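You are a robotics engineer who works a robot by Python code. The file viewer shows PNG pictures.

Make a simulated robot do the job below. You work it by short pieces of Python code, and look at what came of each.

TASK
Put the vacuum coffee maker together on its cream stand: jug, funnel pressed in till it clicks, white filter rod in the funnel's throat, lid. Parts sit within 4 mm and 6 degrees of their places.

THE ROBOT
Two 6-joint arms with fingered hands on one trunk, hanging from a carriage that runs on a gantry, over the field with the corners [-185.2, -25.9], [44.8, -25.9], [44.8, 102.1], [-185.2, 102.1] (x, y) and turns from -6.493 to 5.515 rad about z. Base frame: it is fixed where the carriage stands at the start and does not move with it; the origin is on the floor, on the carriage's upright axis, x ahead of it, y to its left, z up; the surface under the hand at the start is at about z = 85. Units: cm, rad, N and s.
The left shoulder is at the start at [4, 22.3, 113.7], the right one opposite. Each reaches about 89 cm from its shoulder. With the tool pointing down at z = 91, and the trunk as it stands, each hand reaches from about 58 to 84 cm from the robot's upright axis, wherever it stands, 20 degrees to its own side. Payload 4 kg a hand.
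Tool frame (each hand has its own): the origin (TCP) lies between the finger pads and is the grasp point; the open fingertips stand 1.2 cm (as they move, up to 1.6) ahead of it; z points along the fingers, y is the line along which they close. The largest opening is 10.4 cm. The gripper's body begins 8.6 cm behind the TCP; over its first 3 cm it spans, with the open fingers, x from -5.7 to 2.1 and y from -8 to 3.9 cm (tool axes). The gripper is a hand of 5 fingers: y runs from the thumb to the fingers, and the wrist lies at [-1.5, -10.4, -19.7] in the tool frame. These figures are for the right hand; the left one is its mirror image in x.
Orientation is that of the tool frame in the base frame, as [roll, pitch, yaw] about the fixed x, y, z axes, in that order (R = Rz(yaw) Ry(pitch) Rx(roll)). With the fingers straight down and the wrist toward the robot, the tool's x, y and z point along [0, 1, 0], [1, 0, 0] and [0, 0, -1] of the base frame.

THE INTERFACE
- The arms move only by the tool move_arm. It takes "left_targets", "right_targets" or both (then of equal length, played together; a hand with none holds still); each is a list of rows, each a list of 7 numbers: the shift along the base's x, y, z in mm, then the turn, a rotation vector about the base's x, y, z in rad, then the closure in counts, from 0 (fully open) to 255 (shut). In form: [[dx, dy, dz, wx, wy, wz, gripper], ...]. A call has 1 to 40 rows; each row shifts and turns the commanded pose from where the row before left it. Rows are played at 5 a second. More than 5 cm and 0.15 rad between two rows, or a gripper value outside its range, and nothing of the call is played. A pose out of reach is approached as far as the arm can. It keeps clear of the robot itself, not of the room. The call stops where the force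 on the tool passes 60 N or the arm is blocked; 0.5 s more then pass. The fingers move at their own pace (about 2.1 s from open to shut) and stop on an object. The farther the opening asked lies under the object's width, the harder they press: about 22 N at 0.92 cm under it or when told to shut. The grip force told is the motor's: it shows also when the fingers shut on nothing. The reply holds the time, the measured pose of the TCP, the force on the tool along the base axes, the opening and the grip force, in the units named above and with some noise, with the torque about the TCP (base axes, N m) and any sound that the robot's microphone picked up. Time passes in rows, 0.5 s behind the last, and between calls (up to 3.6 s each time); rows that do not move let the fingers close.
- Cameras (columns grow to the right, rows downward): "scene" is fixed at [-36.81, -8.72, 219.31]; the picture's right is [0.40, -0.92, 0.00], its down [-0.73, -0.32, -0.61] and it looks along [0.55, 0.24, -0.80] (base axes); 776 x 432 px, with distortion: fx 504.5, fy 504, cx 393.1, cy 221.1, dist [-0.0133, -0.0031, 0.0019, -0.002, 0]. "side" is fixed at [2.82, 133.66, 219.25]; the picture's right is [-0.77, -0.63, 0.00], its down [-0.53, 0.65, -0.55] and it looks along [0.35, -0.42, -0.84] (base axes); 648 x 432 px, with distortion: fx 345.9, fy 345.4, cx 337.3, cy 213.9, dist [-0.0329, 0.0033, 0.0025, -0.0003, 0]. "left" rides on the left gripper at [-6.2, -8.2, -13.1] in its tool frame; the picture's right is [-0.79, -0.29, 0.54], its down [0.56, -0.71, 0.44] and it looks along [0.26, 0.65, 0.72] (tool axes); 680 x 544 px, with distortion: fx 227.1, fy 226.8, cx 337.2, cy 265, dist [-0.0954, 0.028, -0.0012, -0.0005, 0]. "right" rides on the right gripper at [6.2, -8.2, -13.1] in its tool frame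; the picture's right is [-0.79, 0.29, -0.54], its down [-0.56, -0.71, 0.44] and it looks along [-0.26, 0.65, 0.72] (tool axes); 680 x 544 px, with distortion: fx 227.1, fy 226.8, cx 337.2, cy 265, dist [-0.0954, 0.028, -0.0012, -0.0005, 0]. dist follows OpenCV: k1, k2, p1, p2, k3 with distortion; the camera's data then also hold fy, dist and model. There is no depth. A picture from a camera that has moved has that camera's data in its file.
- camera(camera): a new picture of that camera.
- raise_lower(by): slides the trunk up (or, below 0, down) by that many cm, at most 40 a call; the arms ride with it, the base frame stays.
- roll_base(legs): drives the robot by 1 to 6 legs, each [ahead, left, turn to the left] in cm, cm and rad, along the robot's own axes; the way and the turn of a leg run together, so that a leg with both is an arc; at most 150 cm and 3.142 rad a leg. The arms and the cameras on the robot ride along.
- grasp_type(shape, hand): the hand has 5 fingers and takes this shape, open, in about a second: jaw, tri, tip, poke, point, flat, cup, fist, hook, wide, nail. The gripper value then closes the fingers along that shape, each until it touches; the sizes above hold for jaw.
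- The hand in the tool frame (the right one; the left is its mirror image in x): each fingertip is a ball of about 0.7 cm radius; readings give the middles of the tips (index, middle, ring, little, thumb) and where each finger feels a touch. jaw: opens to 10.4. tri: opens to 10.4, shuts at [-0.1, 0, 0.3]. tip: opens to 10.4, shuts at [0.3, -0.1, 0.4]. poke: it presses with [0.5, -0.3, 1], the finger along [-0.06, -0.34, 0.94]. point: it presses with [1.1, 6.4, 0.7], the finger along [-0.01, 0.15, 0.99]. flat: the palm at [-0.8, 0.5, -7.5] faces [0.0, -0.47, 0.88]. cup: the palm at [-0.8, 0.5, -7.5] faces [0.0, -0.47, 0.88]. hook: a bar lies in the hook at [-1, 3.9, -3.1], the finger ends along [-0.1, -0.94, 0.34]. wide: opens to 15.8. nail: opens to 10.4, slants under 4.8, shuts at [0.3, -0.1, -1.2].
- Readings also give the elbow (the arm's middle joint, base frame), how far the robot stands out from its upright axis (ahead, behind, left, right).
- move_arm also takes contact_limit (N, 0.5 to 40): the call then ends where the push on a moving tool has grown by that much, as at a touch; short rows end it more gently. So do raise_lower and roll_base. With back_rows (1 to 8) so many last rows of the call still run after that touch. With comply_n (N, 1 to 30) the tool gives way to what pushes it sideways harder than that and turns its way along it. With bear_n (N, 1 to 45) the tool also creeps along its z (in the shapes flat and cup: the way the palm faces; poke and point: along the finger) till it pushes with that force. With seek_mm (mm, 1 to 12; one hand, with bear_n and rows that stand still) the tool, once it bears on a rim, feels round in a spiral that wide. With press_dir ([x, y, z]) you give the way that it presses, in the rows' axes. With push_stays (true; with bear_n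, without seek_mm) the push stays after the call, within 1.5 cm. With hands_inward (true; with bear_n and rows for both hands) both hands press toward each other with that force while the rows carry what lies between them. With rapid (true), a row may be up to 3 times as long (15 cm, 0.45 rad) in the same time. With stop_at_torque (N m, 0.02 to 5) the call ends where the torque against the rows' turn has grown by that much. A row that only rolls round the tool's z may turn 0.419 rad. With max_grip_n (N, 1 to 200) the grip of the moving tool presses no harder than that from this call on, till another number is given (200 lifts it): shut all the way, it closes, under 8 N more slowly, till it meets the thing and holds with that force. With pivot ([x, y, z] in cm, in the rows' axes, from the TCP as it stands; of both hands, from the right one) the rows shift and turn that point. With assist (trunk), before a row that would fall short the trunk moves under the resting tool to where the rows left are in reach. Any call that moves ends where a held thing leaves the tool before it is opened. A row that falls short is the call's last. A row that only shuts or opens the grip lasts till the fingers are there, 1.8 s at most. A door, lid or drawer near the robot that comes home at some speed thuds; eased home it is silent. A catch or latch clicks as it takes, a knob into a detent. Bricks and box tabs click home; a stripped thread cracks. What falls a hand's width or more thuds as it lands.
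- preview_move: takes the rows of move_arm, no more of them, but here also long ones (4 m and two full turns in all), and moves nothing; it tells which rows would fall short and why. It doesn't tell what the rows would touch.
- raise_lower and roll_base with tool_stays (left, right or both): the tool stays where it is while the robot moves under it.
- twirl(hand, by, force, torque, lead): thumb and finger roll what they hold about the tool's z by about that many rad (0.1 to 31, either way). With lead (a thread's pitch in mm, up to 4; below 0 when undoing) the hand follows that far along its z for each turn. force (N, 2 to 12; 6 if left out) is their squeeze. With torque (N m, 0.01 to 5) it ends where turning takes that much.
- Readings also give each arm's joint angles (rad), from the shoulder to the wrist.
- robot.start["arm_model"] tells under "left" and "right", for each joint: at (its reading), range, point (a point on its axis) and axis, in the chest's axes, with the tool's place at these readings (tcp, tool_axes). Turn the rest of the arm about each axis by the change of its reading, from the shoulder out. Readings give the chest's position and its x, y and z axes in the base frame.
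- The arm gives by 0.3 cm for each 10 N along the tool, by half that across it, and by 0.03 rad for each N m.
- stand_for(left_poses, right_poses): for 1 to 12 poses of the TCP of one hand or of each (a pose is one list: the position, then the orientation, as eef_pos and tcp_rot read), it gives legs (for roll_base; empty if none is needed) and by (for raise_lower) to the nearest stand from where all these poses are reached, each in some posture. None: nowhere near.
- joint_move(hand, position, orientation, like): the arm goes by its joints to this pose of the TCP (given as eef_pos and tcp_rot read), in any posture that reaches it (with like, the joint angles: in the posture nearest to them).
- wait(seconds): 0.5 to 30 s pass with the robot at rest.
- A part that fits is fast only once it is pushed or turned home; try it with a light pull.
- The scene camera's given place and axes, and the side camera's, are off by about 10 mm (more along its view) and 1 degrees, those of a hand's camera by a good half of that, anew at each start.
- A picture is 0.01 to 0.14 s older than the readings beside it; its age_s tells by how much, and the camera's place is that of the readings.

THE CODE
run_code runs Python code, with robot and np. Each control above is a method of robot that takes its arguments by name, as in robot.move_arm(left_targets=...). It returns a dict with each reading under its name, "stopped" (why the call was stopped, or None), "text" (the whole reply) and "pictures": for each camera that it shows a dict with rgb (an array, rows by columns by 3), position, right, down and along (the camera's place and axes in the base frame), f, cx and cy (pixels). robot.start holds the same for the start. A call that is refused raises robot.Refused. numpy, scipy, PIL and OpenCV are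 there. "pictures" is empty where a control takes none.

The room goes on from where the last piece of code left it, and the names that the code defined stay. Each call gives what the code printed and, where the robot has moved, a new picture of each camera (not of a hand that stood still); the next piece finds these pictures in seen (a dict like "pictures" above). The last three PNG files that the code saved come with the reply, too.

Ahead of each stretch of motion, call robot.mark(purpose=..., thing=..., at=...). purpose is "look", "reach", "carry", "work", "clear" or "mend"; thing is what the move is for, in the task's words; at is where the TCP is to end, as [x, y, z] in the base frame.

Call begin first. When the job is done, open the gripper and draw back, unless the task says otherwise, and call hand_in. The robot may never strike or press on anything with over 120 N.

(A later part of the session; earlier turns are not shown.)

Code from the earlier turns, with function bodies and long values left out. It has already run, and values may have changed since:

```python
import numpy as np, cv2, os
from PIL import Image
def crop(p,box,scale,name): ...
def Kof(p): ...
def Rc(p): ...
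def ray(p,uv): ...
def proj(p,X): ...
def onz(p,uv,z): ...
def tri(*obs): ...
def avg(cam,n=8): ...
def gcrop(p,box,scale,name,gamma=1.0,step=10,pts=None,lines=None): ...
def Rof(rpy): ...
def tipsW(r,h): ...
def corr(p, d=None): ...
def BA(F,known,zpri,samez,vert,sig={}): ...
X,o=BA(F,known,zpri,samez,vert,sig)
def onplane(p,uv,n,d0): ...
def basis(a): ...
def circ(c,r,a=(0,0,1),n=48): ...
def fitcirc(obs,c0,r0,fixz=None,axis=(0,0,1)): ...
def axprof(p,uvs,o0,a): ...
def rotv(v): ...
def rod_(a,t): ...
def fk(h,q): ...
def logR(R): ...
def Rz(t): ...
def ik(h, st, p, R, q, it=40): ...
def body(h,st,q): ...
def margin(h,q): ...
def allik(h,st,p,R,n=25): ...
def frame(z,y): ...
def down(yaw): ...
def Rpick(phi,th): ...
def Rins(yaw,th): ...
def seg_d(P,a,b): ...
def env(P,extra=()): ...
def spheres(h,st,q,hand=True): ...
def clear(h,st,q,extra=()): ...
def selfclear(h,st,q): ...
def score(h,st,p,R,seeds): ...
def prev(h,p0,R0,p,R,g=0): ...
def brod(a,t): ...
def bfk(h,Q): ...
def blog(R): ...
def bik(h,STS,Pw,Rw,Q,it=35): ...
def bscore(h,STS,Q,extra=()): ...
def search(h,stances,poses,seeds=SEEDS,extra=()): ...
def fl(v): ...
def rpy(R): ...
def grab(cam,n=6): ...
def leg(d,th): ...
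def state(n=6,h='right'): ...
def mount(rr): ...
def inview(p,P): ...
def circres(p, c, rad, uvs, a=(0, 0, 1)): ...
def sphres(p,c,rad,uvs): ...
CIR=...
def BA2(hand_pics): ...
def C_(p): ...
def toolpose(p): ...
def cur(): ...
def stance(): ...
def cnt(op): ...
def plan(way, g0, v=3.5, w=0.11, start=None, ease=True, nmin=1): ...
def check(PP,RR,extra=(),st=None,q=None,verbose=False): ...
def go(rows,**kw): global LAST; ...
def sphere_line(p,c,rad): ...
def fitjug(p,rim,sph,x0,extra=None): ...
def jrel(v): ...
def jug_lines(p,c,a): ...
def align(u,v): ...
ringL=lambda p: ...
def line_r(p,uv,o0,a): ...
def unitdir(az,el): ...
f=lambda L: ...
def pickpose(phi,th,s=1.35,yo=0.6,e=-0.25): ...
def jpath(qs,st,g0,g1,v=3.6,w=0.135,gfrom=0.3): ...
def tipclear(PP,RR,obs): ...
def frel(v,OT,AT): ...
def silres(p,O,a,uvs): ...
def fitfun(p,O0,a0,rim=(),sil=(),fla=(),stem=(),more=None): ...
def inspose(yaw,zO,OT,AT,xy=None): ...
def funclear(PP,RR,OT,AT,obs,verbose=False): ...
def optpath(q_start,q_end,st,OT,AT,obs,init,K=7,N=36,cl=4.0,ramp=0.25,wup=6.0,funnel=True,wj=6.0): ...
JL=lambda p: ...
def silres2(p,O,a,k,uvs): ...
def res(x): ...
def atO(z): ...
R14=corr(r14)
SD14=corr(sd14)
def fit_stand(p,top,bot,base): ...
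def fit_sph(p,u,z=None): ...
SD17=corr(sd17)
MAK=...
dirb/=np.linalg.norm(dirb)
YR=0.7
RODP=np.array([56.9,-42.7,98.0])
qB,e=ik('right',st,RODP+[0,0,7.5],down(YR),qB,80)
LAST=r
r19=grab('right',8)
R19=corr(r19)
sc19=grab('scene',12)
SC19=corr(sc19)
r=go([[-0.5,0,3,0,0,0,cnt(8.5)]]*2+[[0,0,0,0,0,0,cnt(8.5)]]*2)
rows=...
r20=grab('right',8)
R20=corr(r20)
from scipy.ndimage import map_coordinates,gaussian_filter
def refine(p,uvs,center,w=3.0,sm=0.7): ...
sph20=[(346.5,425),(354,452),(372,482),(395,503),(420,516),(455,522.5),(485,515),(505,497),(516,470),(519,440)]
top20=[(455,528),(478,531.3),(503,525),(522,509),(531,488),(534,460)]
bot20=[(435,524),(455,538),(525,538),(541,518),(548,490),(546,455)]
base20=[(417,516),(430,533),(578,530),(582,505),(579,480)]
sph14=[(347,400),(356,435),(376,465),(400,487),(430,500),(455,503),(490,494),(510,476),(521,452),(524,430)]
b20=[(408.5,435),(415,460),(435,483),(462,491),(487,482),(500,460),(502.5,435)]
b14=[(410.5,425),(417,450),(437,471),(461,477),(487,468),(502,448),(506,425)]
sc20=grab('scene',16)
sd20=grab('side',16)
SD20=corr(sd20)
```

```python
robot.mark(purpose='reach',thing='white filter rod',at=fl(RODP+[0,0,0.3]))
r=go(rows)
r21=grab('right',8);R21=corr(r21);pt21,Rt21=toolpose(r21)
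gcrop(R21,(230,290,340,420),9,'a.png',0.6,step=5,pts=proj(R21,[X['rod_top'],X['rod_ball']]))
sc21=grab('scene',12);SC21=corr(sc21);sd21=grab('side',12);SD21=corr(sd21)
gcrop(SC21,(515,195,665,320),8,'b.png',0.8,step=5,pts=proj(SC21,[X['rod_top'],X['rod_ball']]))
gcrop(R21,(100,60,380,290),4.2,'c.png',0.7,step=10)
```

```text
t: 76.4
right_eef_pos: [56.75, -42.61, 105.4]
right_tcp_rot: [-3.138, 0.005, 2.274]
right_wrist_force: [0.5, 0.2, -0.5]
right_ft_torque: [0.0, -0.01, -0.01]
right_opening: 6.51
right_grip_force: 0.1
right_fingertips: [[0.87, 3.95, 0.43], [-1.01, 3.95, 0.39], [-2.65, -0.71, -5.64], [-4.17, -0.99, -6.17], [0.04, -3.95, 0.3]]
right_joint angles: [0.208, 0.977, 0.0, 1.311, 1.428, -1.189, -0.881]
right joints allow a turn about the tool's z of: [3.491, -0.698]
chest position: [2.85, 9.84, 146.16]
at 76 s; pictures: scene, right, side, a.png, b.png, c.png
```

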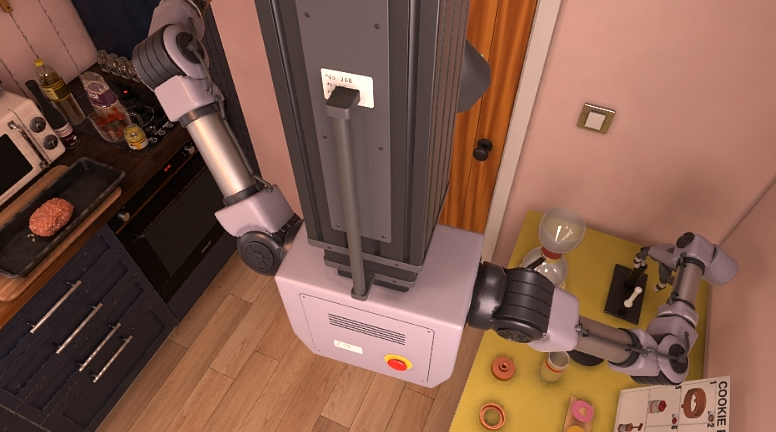

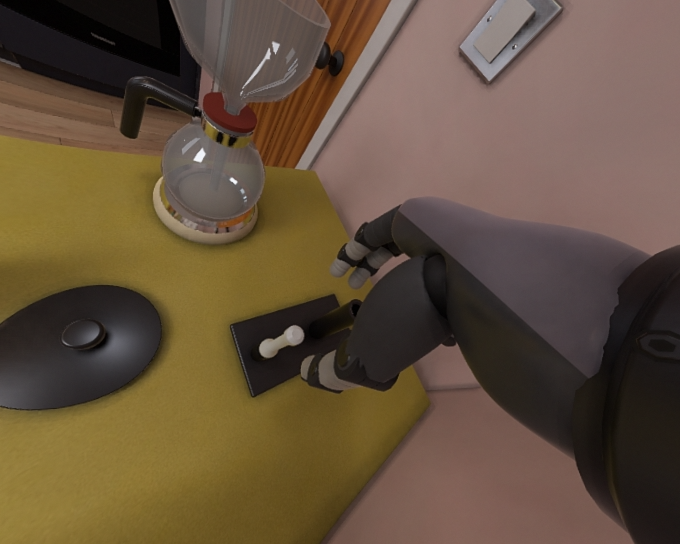

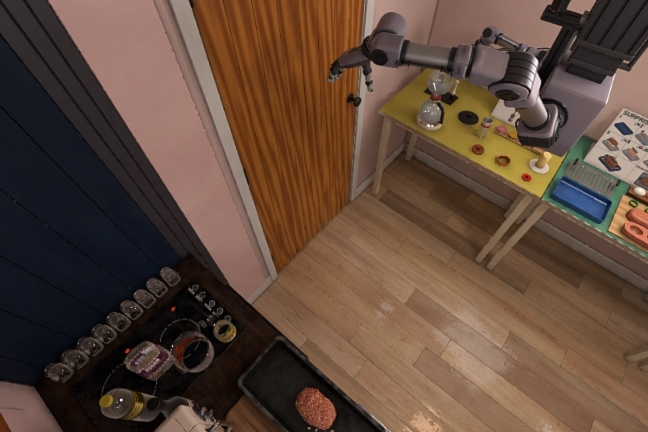

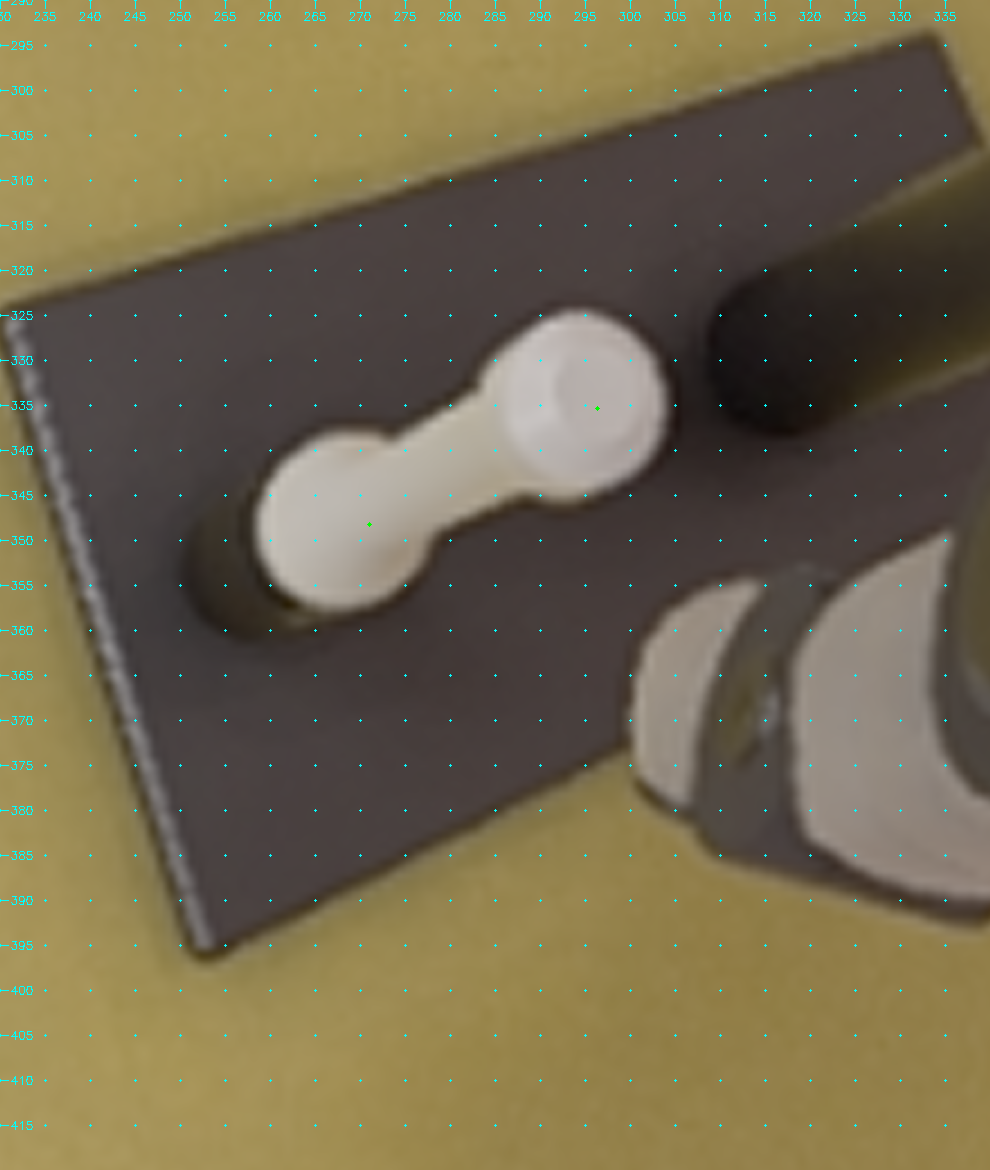

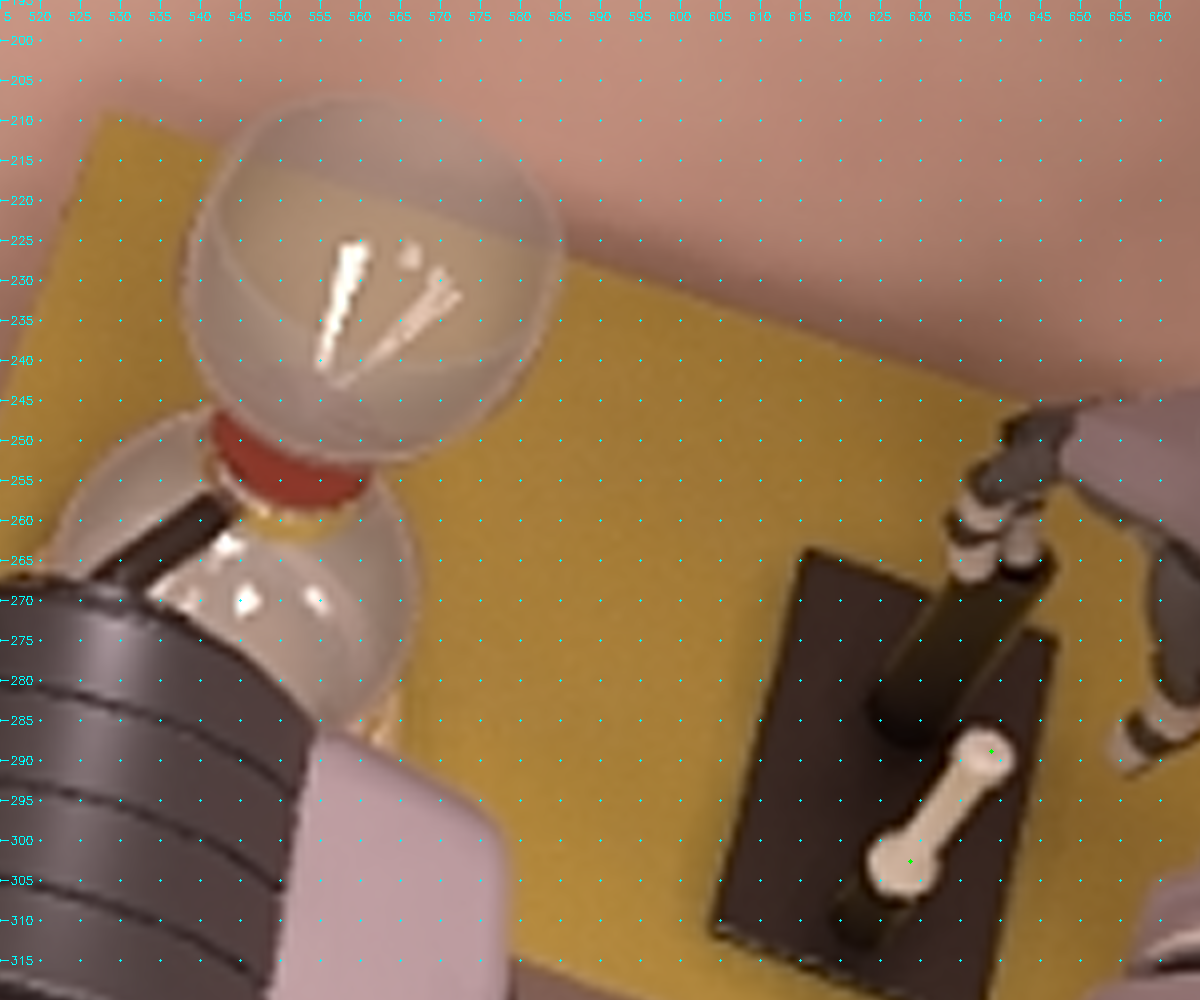

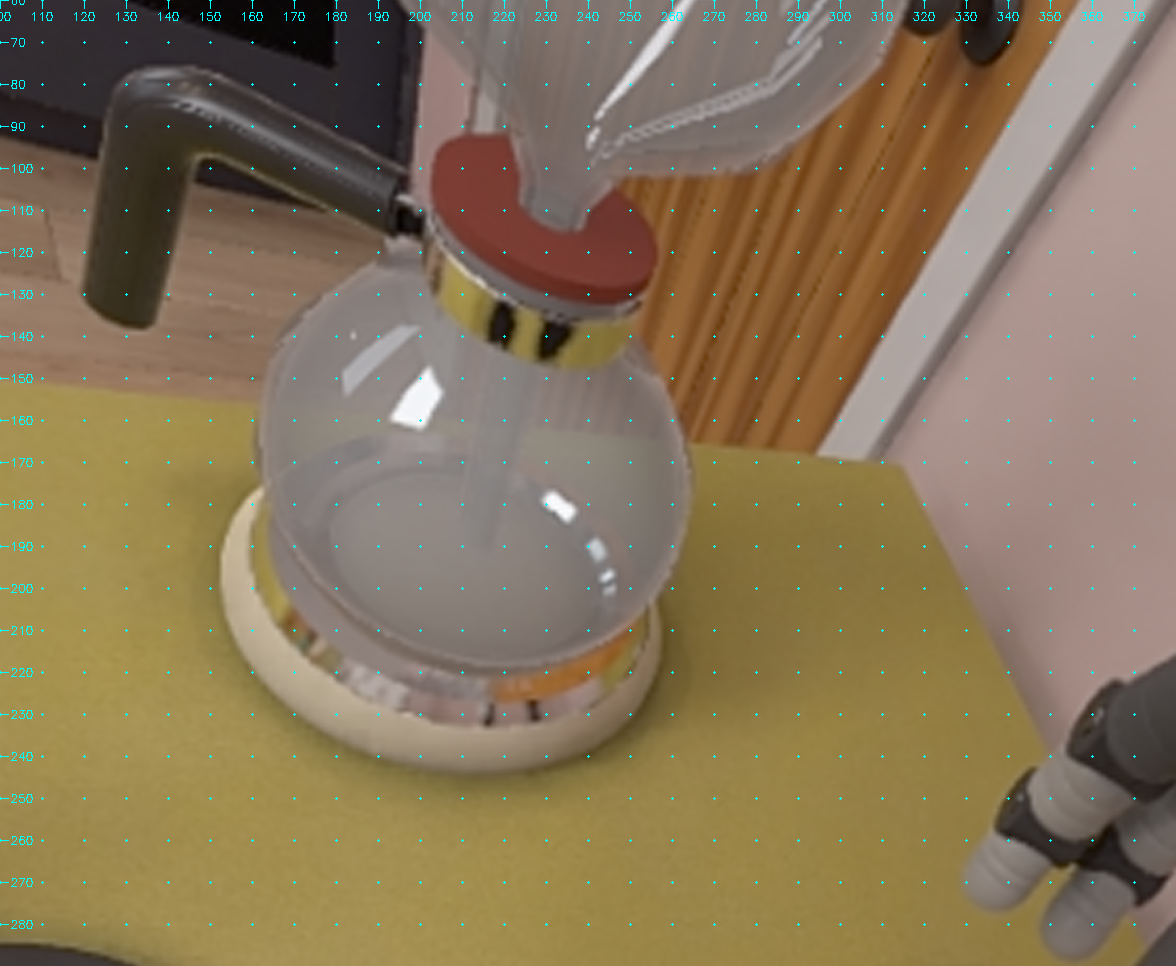

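```python
print('rod top',tri((R21,(293.7,335)),(SC21,(637.8,289.8)),(SD17,(457.1,81.1))),onz(R21,(293.7,335),98.0))
print('bulb',tri((R21,(268,347.8)),(SC21,(627.7,303))),onz(R21,(268,347.8),90.2))
print('flat top',onz(R21,(296.2,333.7),98.8),onz(R21,(296.2,333.7),99.0))
Dd=np.linalg.norm(np.array([56.7,-42.6,98])-R21['position']);print('r knob',10.6/227*Dd*0.93, 'r bulb',10/227*np.linalg.norm(np.array([56.7,-42.6,90.2])-R21['position'])*0.9)
print('flange',fitcirc([(R21,[(202.7,102),(205,94.5),(215,91.7),(250,107),(256.3,117),(252,125),(240,127),(222,121),(208,111)])],[57.4,-17.2,102.2],2.95,fixz=102.2))
print('sphere',fit_sph(R21,[(161,163),(167,142),(185,125),(259,152),(264.7,175),(256,203),(238,216),(215,219.7),(190,211),(170,192)],92.2))
print('stand',fit_stand(R21,[(164,190),(172,206),(190,219),(215,226.5),(240,222)],[(160,197),(170,213),(190,227),(215,232.5),(240,228),(253,215)],[(152.3,195),(158,214),(180,234),(212,244),(240,237),(257.5,213)]))
print('rim',fitcirc([(SC21,[(541.5,222),(547,210.5),(559,206.5),(572,209.5),(583,218.5),(585.7,228.5),(579,239.5),(567,241.7),(552,237.3),(544,230.5)])],[57,-17.4,114.3],5.8,fixz=114.3))
gcrop(R21,(0,275,175,420),7,'a.png',0.5,step=10,lines=[proj(R21,circ(CIR['lid']['x'][:3],5.97))])
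gcrop(SD21,(450,100,490,135),25,'b.png',0.5,step=5)
```

```text
rod top (array([ 56.79, -42.59,  97.95]), [0.04, 0.11, 0.07]) [ 56.797 -42.615  98.   ]
bulb (array([ 56.77, -42.54,  90.21]), [0.05, 0.05]) [ 56.742 -42.583  90.2  ]
flat top [ 56.696 -42.619  98.8  ] [ 56.598 -42.625  99.   ]
r knob 0.985962808801133 r bulb 1.187265537745002
flange (array([ 57.5 , -17.21, 102.2 ,   2.86]), np.float64(0.45))
sphere (array([ 57.63 , -17.137,  92.15 ]), np.float64(0.4142729742956184))
stand (array([ 57.46 , -17.176,   6.36 ,   6.93 ,   7.875]), np.float64(0.3569025252231704))
rim (array([ 57.1 , -17.25, 114.3 ,   5.88]), np.float64(0.29))
at 76 s; pictures: a.png, b.png
```

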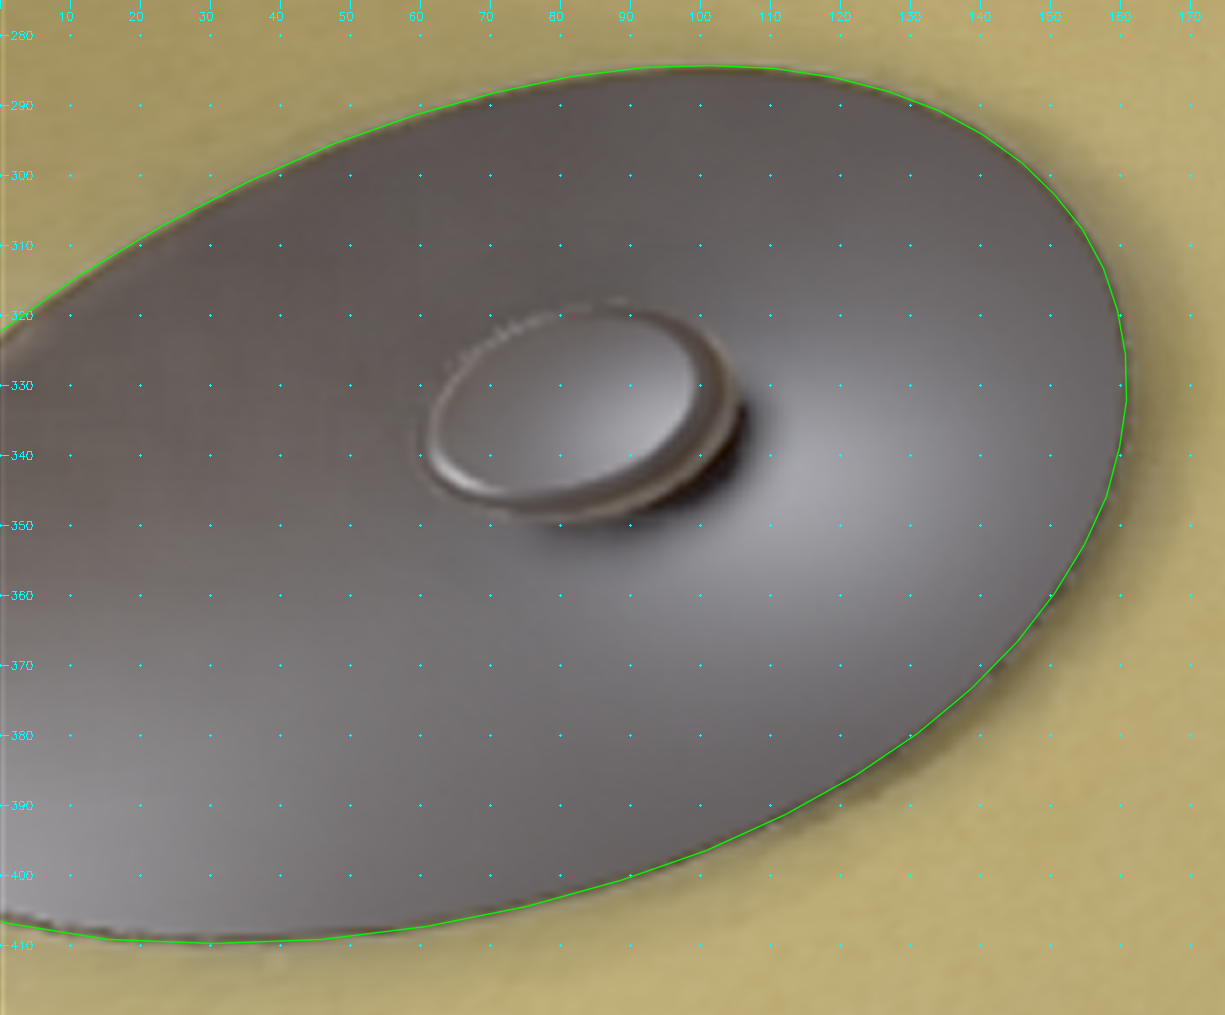

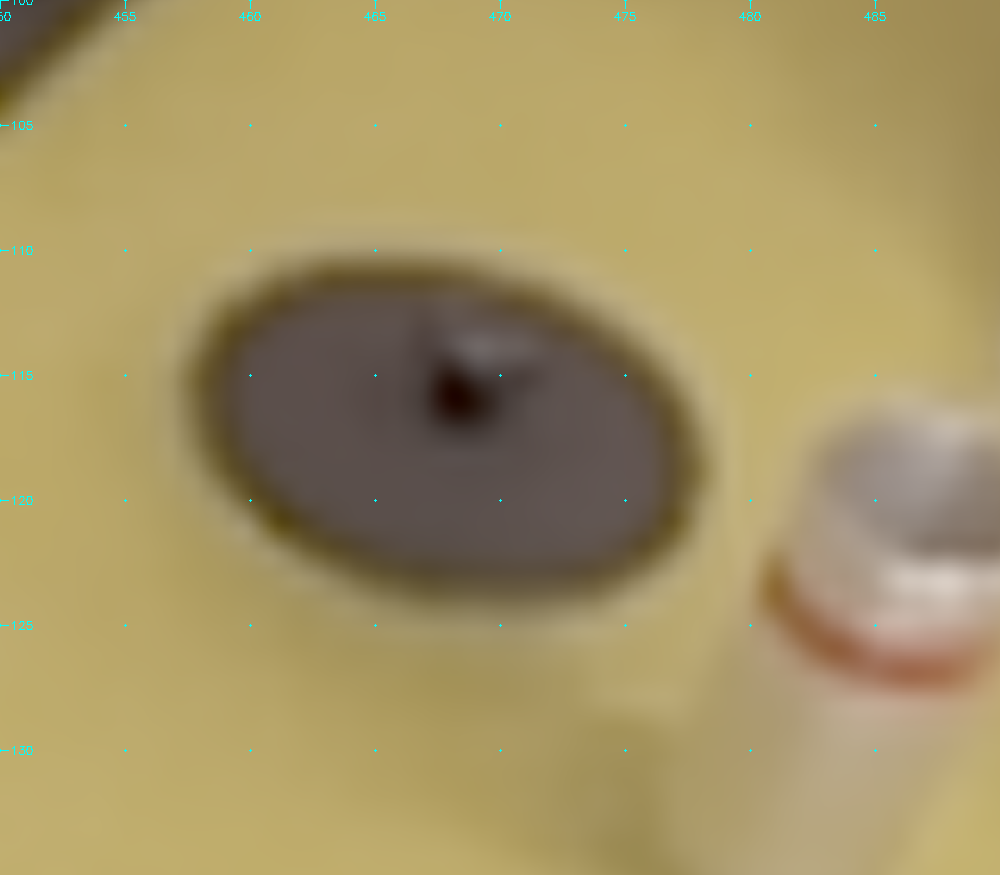

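```python
RODP=np.array([56.78,-42.6,97.95]);Rr=down(YR)
pr=RODP-Rr@[-0.15,0.05,0.2]
p0=(cur()[0]+pt21)/2
rows,PP,RRs=plan([(pr+[0,0,3],Rr,cnt(5)),(pr,Rr,cnt(5))],cnt(6.5),v=1.6,start=(p0,Rt21));check(PP,RRs)
robot.mark(purpose='reach',thing='white filter rod',at=fl(pr))
r=go(rows);print(pr)
r22=grab('right',4);R22=corr(r22)
gcrop(R22,(270,260,400,400),7,'a.png',0.6,step=10,pts=np.vstack([proj(R22,[RODP]),proj(R22,tipsW(LAST,'right'))]))
if r['stopped'] is None and 'right_touch' not in r and np.linalg.norm(cur()[0]-pr)<0.35:
    r=go([[0,0,0,0,0,0,255]]*3,max_grip_n=8)
    r22=grab('right',4);R22=corr(r22)
    gcrop(R22,(270,260,400,400),7,'b.png',0.6,step=10,pts=np.vstack([proj(R22,[RODP]),proj(R22,tipsW(LAST,'right'))]))
```

```text
n 6 ikerr 0.01 env 9.4 @ 6 jmargin 0.82 @ 0 min|q5| 1.16 maxdq 0.05 end [ 0.27  0.84  0.    1.1   1.35 -1.16 -1.06]
t: 78.0
right_eef_pos: [56.84, -42.3, 98.22]
right_tcp_rot: [-3.14, 0.003, 2.274]
right_wrist_force: [0.1, -0.2, 1.2]
right_ft_torque: [0.01, 0.0, 0.01]
right_opening: 4.84
right_grip_force: 0.1
right_fingertips: [[0.83, 3.17, 0.42], [-0.99, 3.18, 0.32], [-2.64, -0.63, -5.5], [-4.17, -0.99, -6.17], [-0.05, -3.14, 0.33]]
right_joint angles: [0.279, 0.833, 0.0, 1.1, 1.342, -1.159, -1.058]
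right joints allow a turn about the tool's z of: [3.142, -0.349]
chest position: [2.84, 9.84, 146.16]
[ 56.645 -42.517  98.15 ]
t: 80.5
right_eef_pos: [56.84, -42.33, 98.27]
right_tcp_rot: [-3.14, 0.003, 2.274]
right_wrist_force: [-0.1, 0.2, 0.9]
right_mean force: [-0.04, 0.07, 0.23]
right_ft_torque: [-0.02, 0.0, -0.01]
right_opening: 0.75
right_grip_force: 6.2
right_fingertips: [[0.66, 0.84, 0.41], [-1.01, 0.99, 0.5], [-2.67, -0.72, -6.15], [-4.23, -1.02, -6.6], [0.02, -1.6, 0.29]]
right_touch: [[0.27, 0.5, 0.39], [-0.71, 0.56, 0.53], -, -, [-0.09, -1.1, 0.26]]
right_joint angles: [0.279, 0.834, 0.0, 1.101, 1.342, -1.159, -1.058]
right joints allow a turn about the tool's z of: [3.142, -0.349]
chest position: [2.84, 9.84, 146.16]
at 80 s; pictures: scene, right, side, a.png, b.png
```

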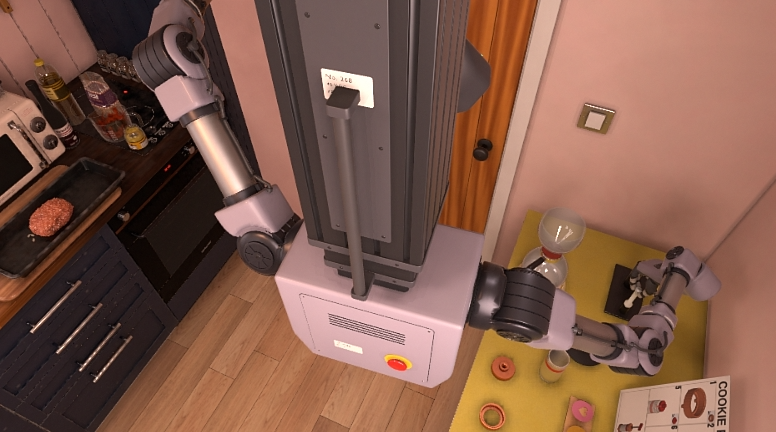

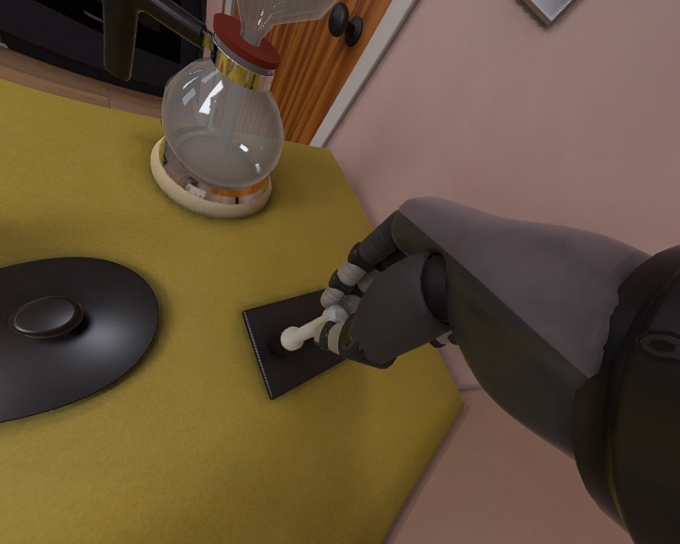

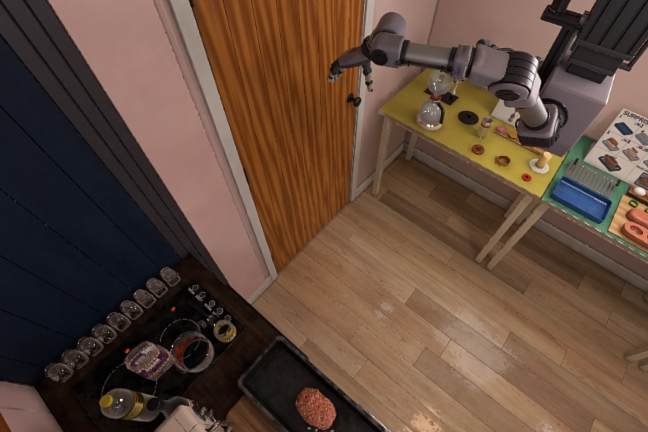

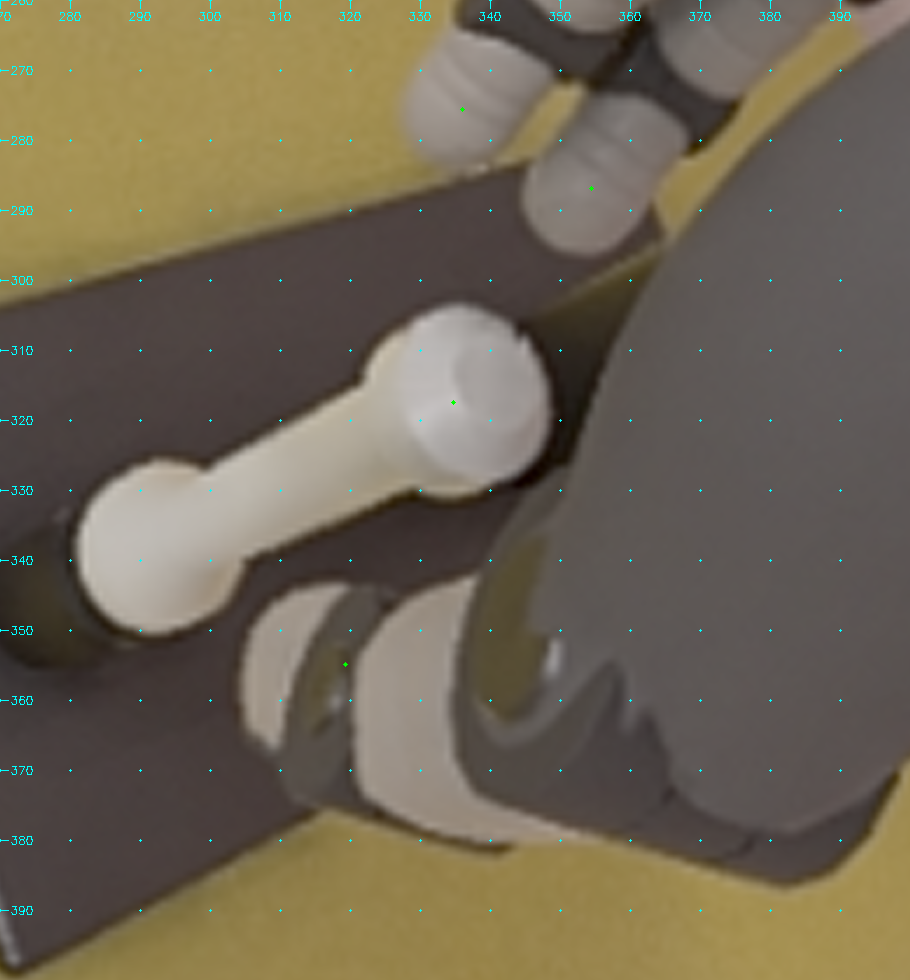

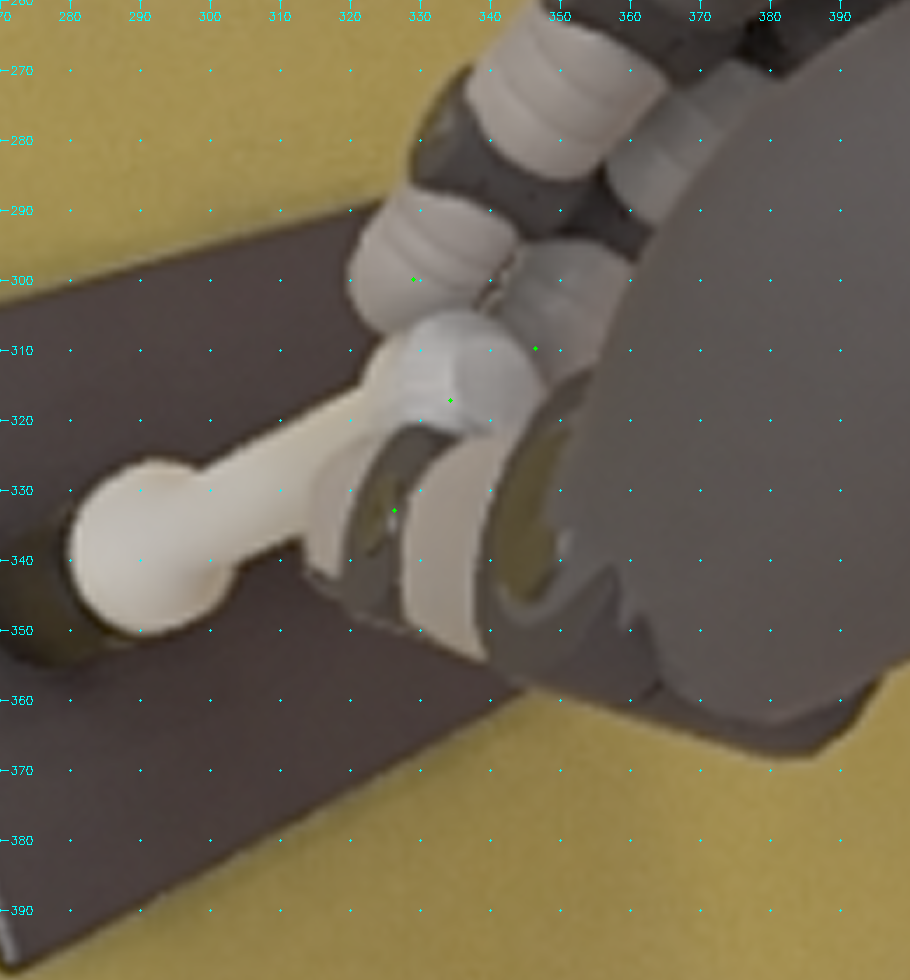

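```python
import inspect
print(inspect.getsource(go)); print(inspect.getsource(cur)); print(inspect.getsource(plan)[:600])
R23=grab('right',4);SC23=grab('scene',4);SD23=grab('side',4)
Image.fromarray(R23['rgb']).resize((1020,816)).save('a.png')
gcrop(corr(SC23),(480,170,720,380),4,'b.png',0.8,step=20)
gcrop(corr(SD23),(380,20,560,170),5,'c.png',0.8,step=20)
```

```text
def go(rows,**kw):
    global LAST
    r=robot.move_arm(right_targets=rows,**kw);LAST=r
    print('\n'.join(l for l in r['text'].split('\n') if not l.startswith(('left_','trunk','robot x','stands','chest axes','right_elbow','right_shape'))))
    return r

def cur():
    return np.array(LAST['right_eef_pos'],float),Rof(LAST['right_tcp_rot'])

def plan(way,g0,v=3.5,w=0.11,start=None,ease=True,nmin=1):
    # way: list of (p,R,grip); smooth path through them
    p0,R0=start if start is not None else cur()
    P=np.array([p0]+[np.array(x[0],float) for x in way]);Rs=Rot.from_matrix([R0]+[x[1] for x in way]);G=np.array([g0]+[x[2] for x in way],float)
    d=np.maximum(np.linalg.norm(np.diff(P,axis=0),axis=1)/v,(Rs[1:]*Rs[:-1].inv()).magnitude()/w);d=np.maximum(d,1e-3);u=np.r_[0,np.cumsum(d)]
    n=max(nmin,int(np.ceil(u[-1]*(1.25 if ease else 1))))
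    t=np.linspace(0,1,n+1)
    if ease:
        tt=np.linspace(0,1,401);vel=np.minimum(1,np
at 80 s; pictures: a.png, b.png, c.png
```

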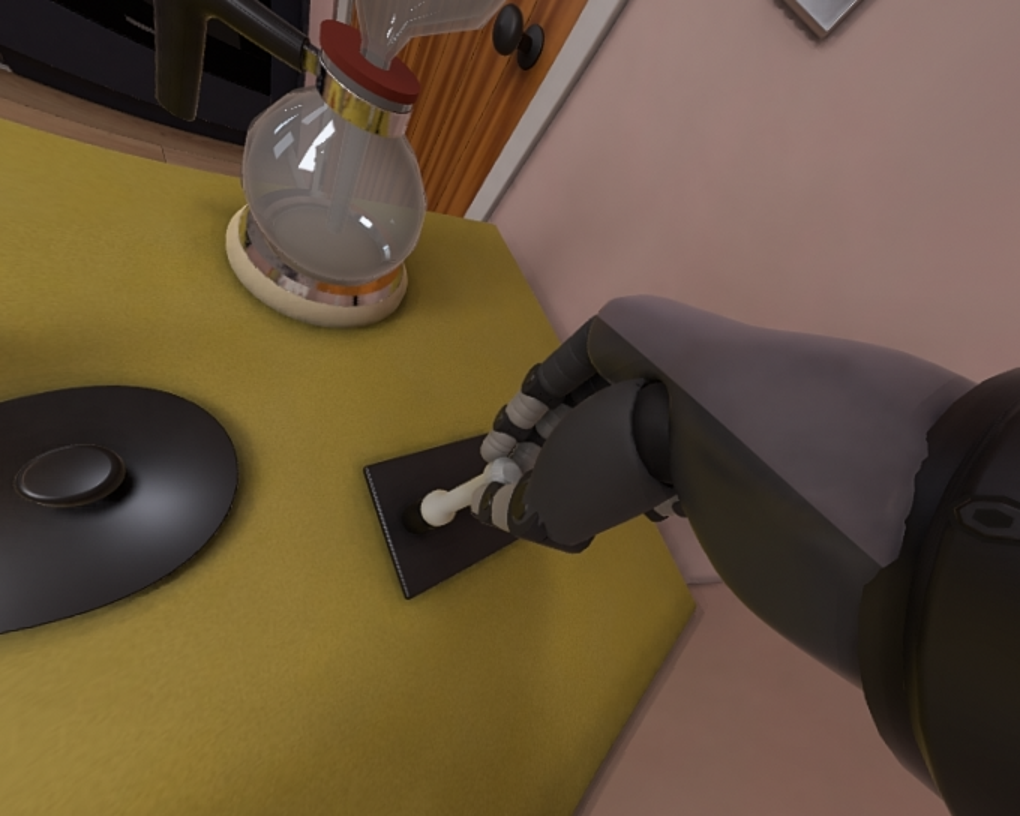

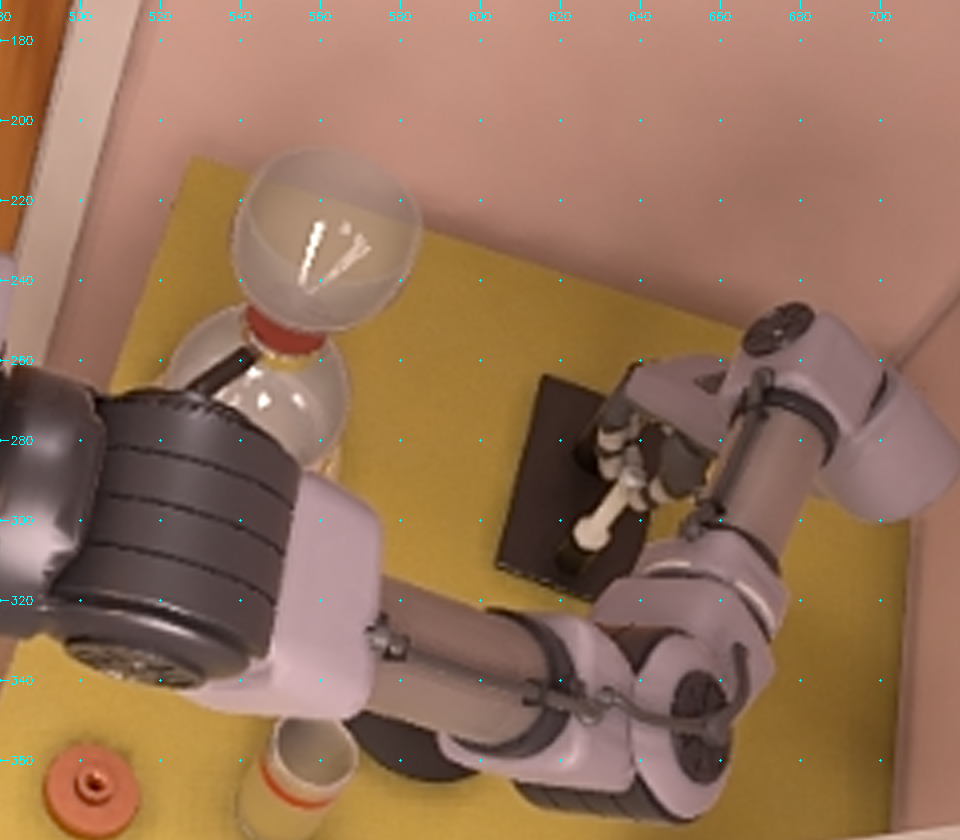

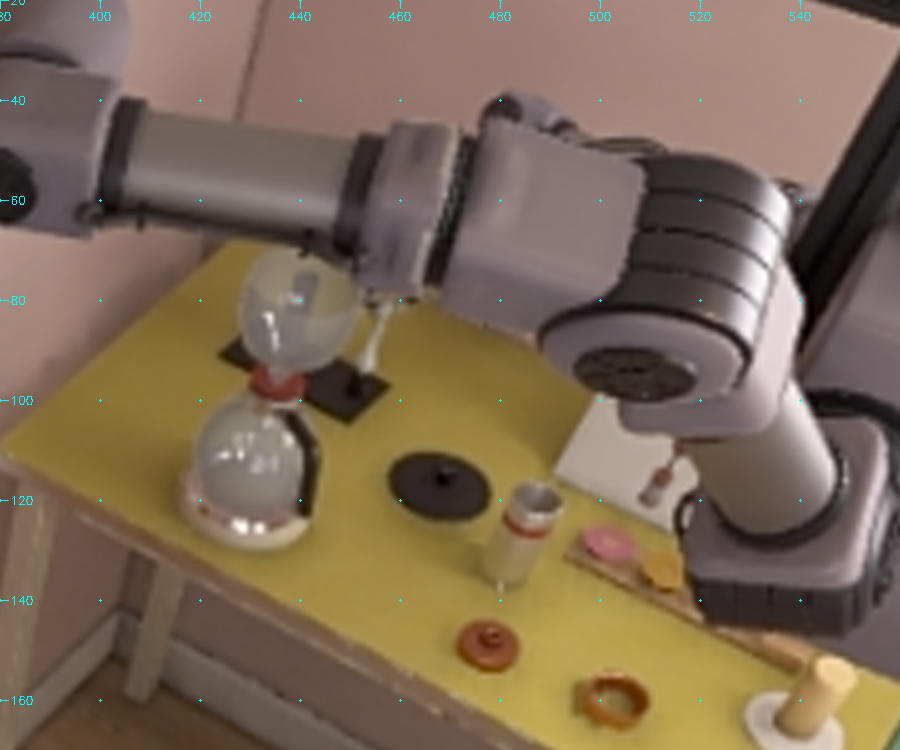

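```python
p,R=cur()
rows,PP,RRs=plan([((p[0],p[1],p[2]+7),R,255),((p[0]+0.1,p[1]+1.5,116),R,255)],255,v=2.2)
Qs=check(PP,RRs)
rows2,PP2,RR2=plan([((57.0,-34,126),R,255),((57.3,-26,129),R,255),((57.5,-17.0,129),R,255)],255,v=3,start=(PP[-1],RRs[-1]))
Q2=check(PP2,RR2,q=Qs[-1],verbose=True)
print(robot.preview_move(right_targets=rows+rows2)['text'])
print(np.round(rows,1)[:,:3])
```

```text
n 11 ikerr 0.02 env 9.4 @ 0 jmargin 0.81 @ 11 min|q5| 1.16 maxdq 0.06 end [ 0.16  1.2   0.    1.55  1.57 -1.2  -0.65]
n 13 ikerr 0.02 env 12.8 @ 0 jmargin 0.11 @ 13 min|q5| 1.2 maxdq 0.12 end [ 0.59  0.61  0.    2.09  1.02 -1.89 -0.04]
   [ 56.9 -40.8 116. ] [ 0.16  1.2   0.    1.55  1.57 -1.2  -0.65] 12.8
   [ 56.9 -40.5 116.9] [ 0.16  1.22  0.    1.57  1.58 -1.2  -0.63] 13.2
   [ 56.9 -39.7 118.9] [ 0.17  1.25  0.    1.61  1.6  -1.2  -0.58] 14.0
   [ 57.  -38.4 121.4] [ 0.18  1.29  0.    1.67  1.61 -1.21 -0.51] 15.3
   [ 57.  -36.7 123.5] [ 0.21  1.3   0.    1.73  1.6  -1.23 -0.44] 15.5
   [ 57.  -34.9 125.3] [ 0.25  1.29  0.    1.79  1.58 -1.27 -0.37] 15.7
   [ 57.  -32.9 126.7] [ 0.31  1.25  0.    1.84  1.53 -1.33 -0.3 ] 16.2
   [ 57.1 -30.5 127.9] [ 0.38  1.17  0.    1.89  1.46 -1.42 -0.22] 17.2
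   [ 57.2 -27.8 128.8] [ 0.44  1.08  0.    1.95  1.39 -1.52 -0.16] 18.7
   [ 57.3 -25.1 129. ] [ 0.49  0.97  0.    1.99  1.3  -1.61 -0.11] 19.5
   [ 57.4 -22.5 129. ] [ 0.52  0.86  0.    2.03  1.22 -1.7  -0.07] 20.8
   [ 57.5 -19.8 129. ] [ 0.56  0.74  0.    2.07  1.13 -1.8  -0.05] 21.8
   [ 57.5 -17.9 129. ] [ 0.58  0.65  0.    2.08  1.06 -1.86 -0.04] 20.0
   [ 57.5 -17.  129. ] [ 0.59  0.61  0.    2.09  1.02 -1.89 -0.04] 19.4
every row is in reach
right fingertips at the last pose, as now bent (base frame): [[57.7, -16.1, 128.6], [58.8, -17.3, 128.5], [58.5, -19.6, 135.1], [59.3, -21.0, 135.6], [56.2, -18.2, 128.7]]
[[ 0.   0.   6.7]
 [ 0.   0.  15.4]
 [ 0.   0.  19.2]
 [ 0.   0.  19.2]
 [ 0.   0.2 19.1]
 [ 0.1  1.2 19.1]
 [ 0.1  2.2 19. ]
 [ 0.2  3.  19. ]
 [ 0.2  3.7 19. ]
 [ 0.2  3.2 15.2]
 [ 0.1  1.5  6.6]]
at 80 s; pictures: scene, side
```

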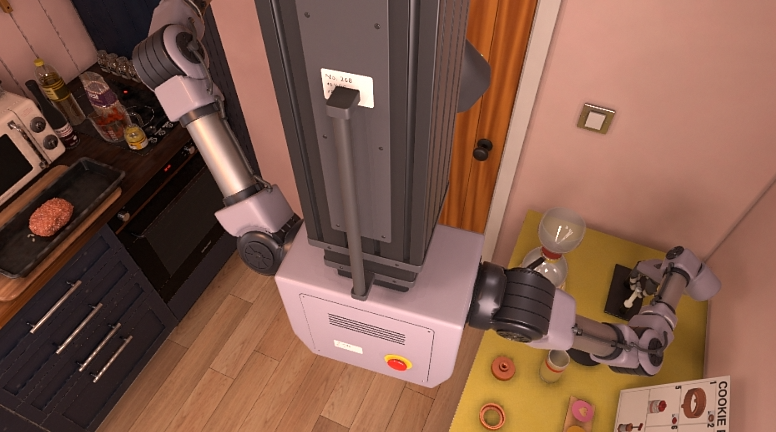

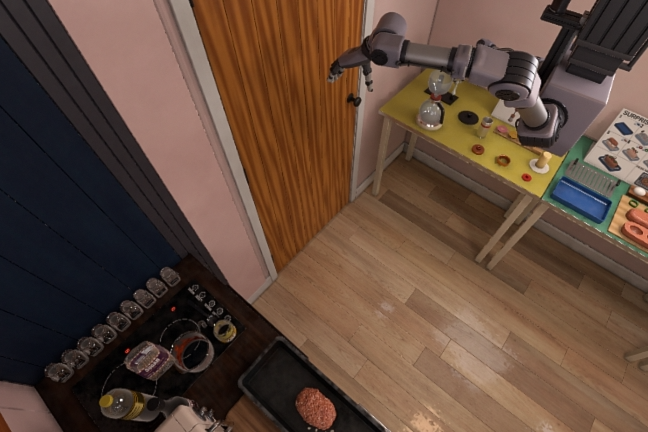

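```python
robot.mark(purpose='carry',thing='white filter rod',at=[57.5,-17.0,112.2])
r=go(rows)
R24=grab('right',4);SC24=grab('scene',4);SD24=grab('side',4)
gcrop(corr(R24),(240,240,420,400),5,'a.png',0.8,step=20)
gcrop(corr(SC24),(520,170,740,340),4,'b.png',0.8,step=20)
```

```text
t: 83.0
right_eef_pos: [56.65, -40.77, 115.91]
right_tcp_rot: [-3.141, -0.005, 2.27]
right_wrist_force: [0.1, 0.1, -1.0]
right_ft_torque: [-0.02, -0.04, 0.01]
right_opening: 0.82
right_grip_force: 7.7
right_fingertips: [[0.66, 0.84, 0.41], [-1.02, 0.97, 0.42], [-2.72, -0.37, -6.56], [-4.31, -0.68, -7.1], [0.02, -1.6, 0.29]]
right_touch: [[0.31, 0.55, 0.39], [-0.76, 0.64, 0.37], -, -, [-0.14, -1.12, 0.29]]
right_joint angles: [0.157, 1.204, 0.0, 1.548, 1.58, -1.192, -0.649]
right joints allow a turn about the tool's z of: [0.349, -0.698]
chest position: [2.84, 9.84, 146.16]
at 83 s; pictures: scene, right, side, a.png, b.png
```

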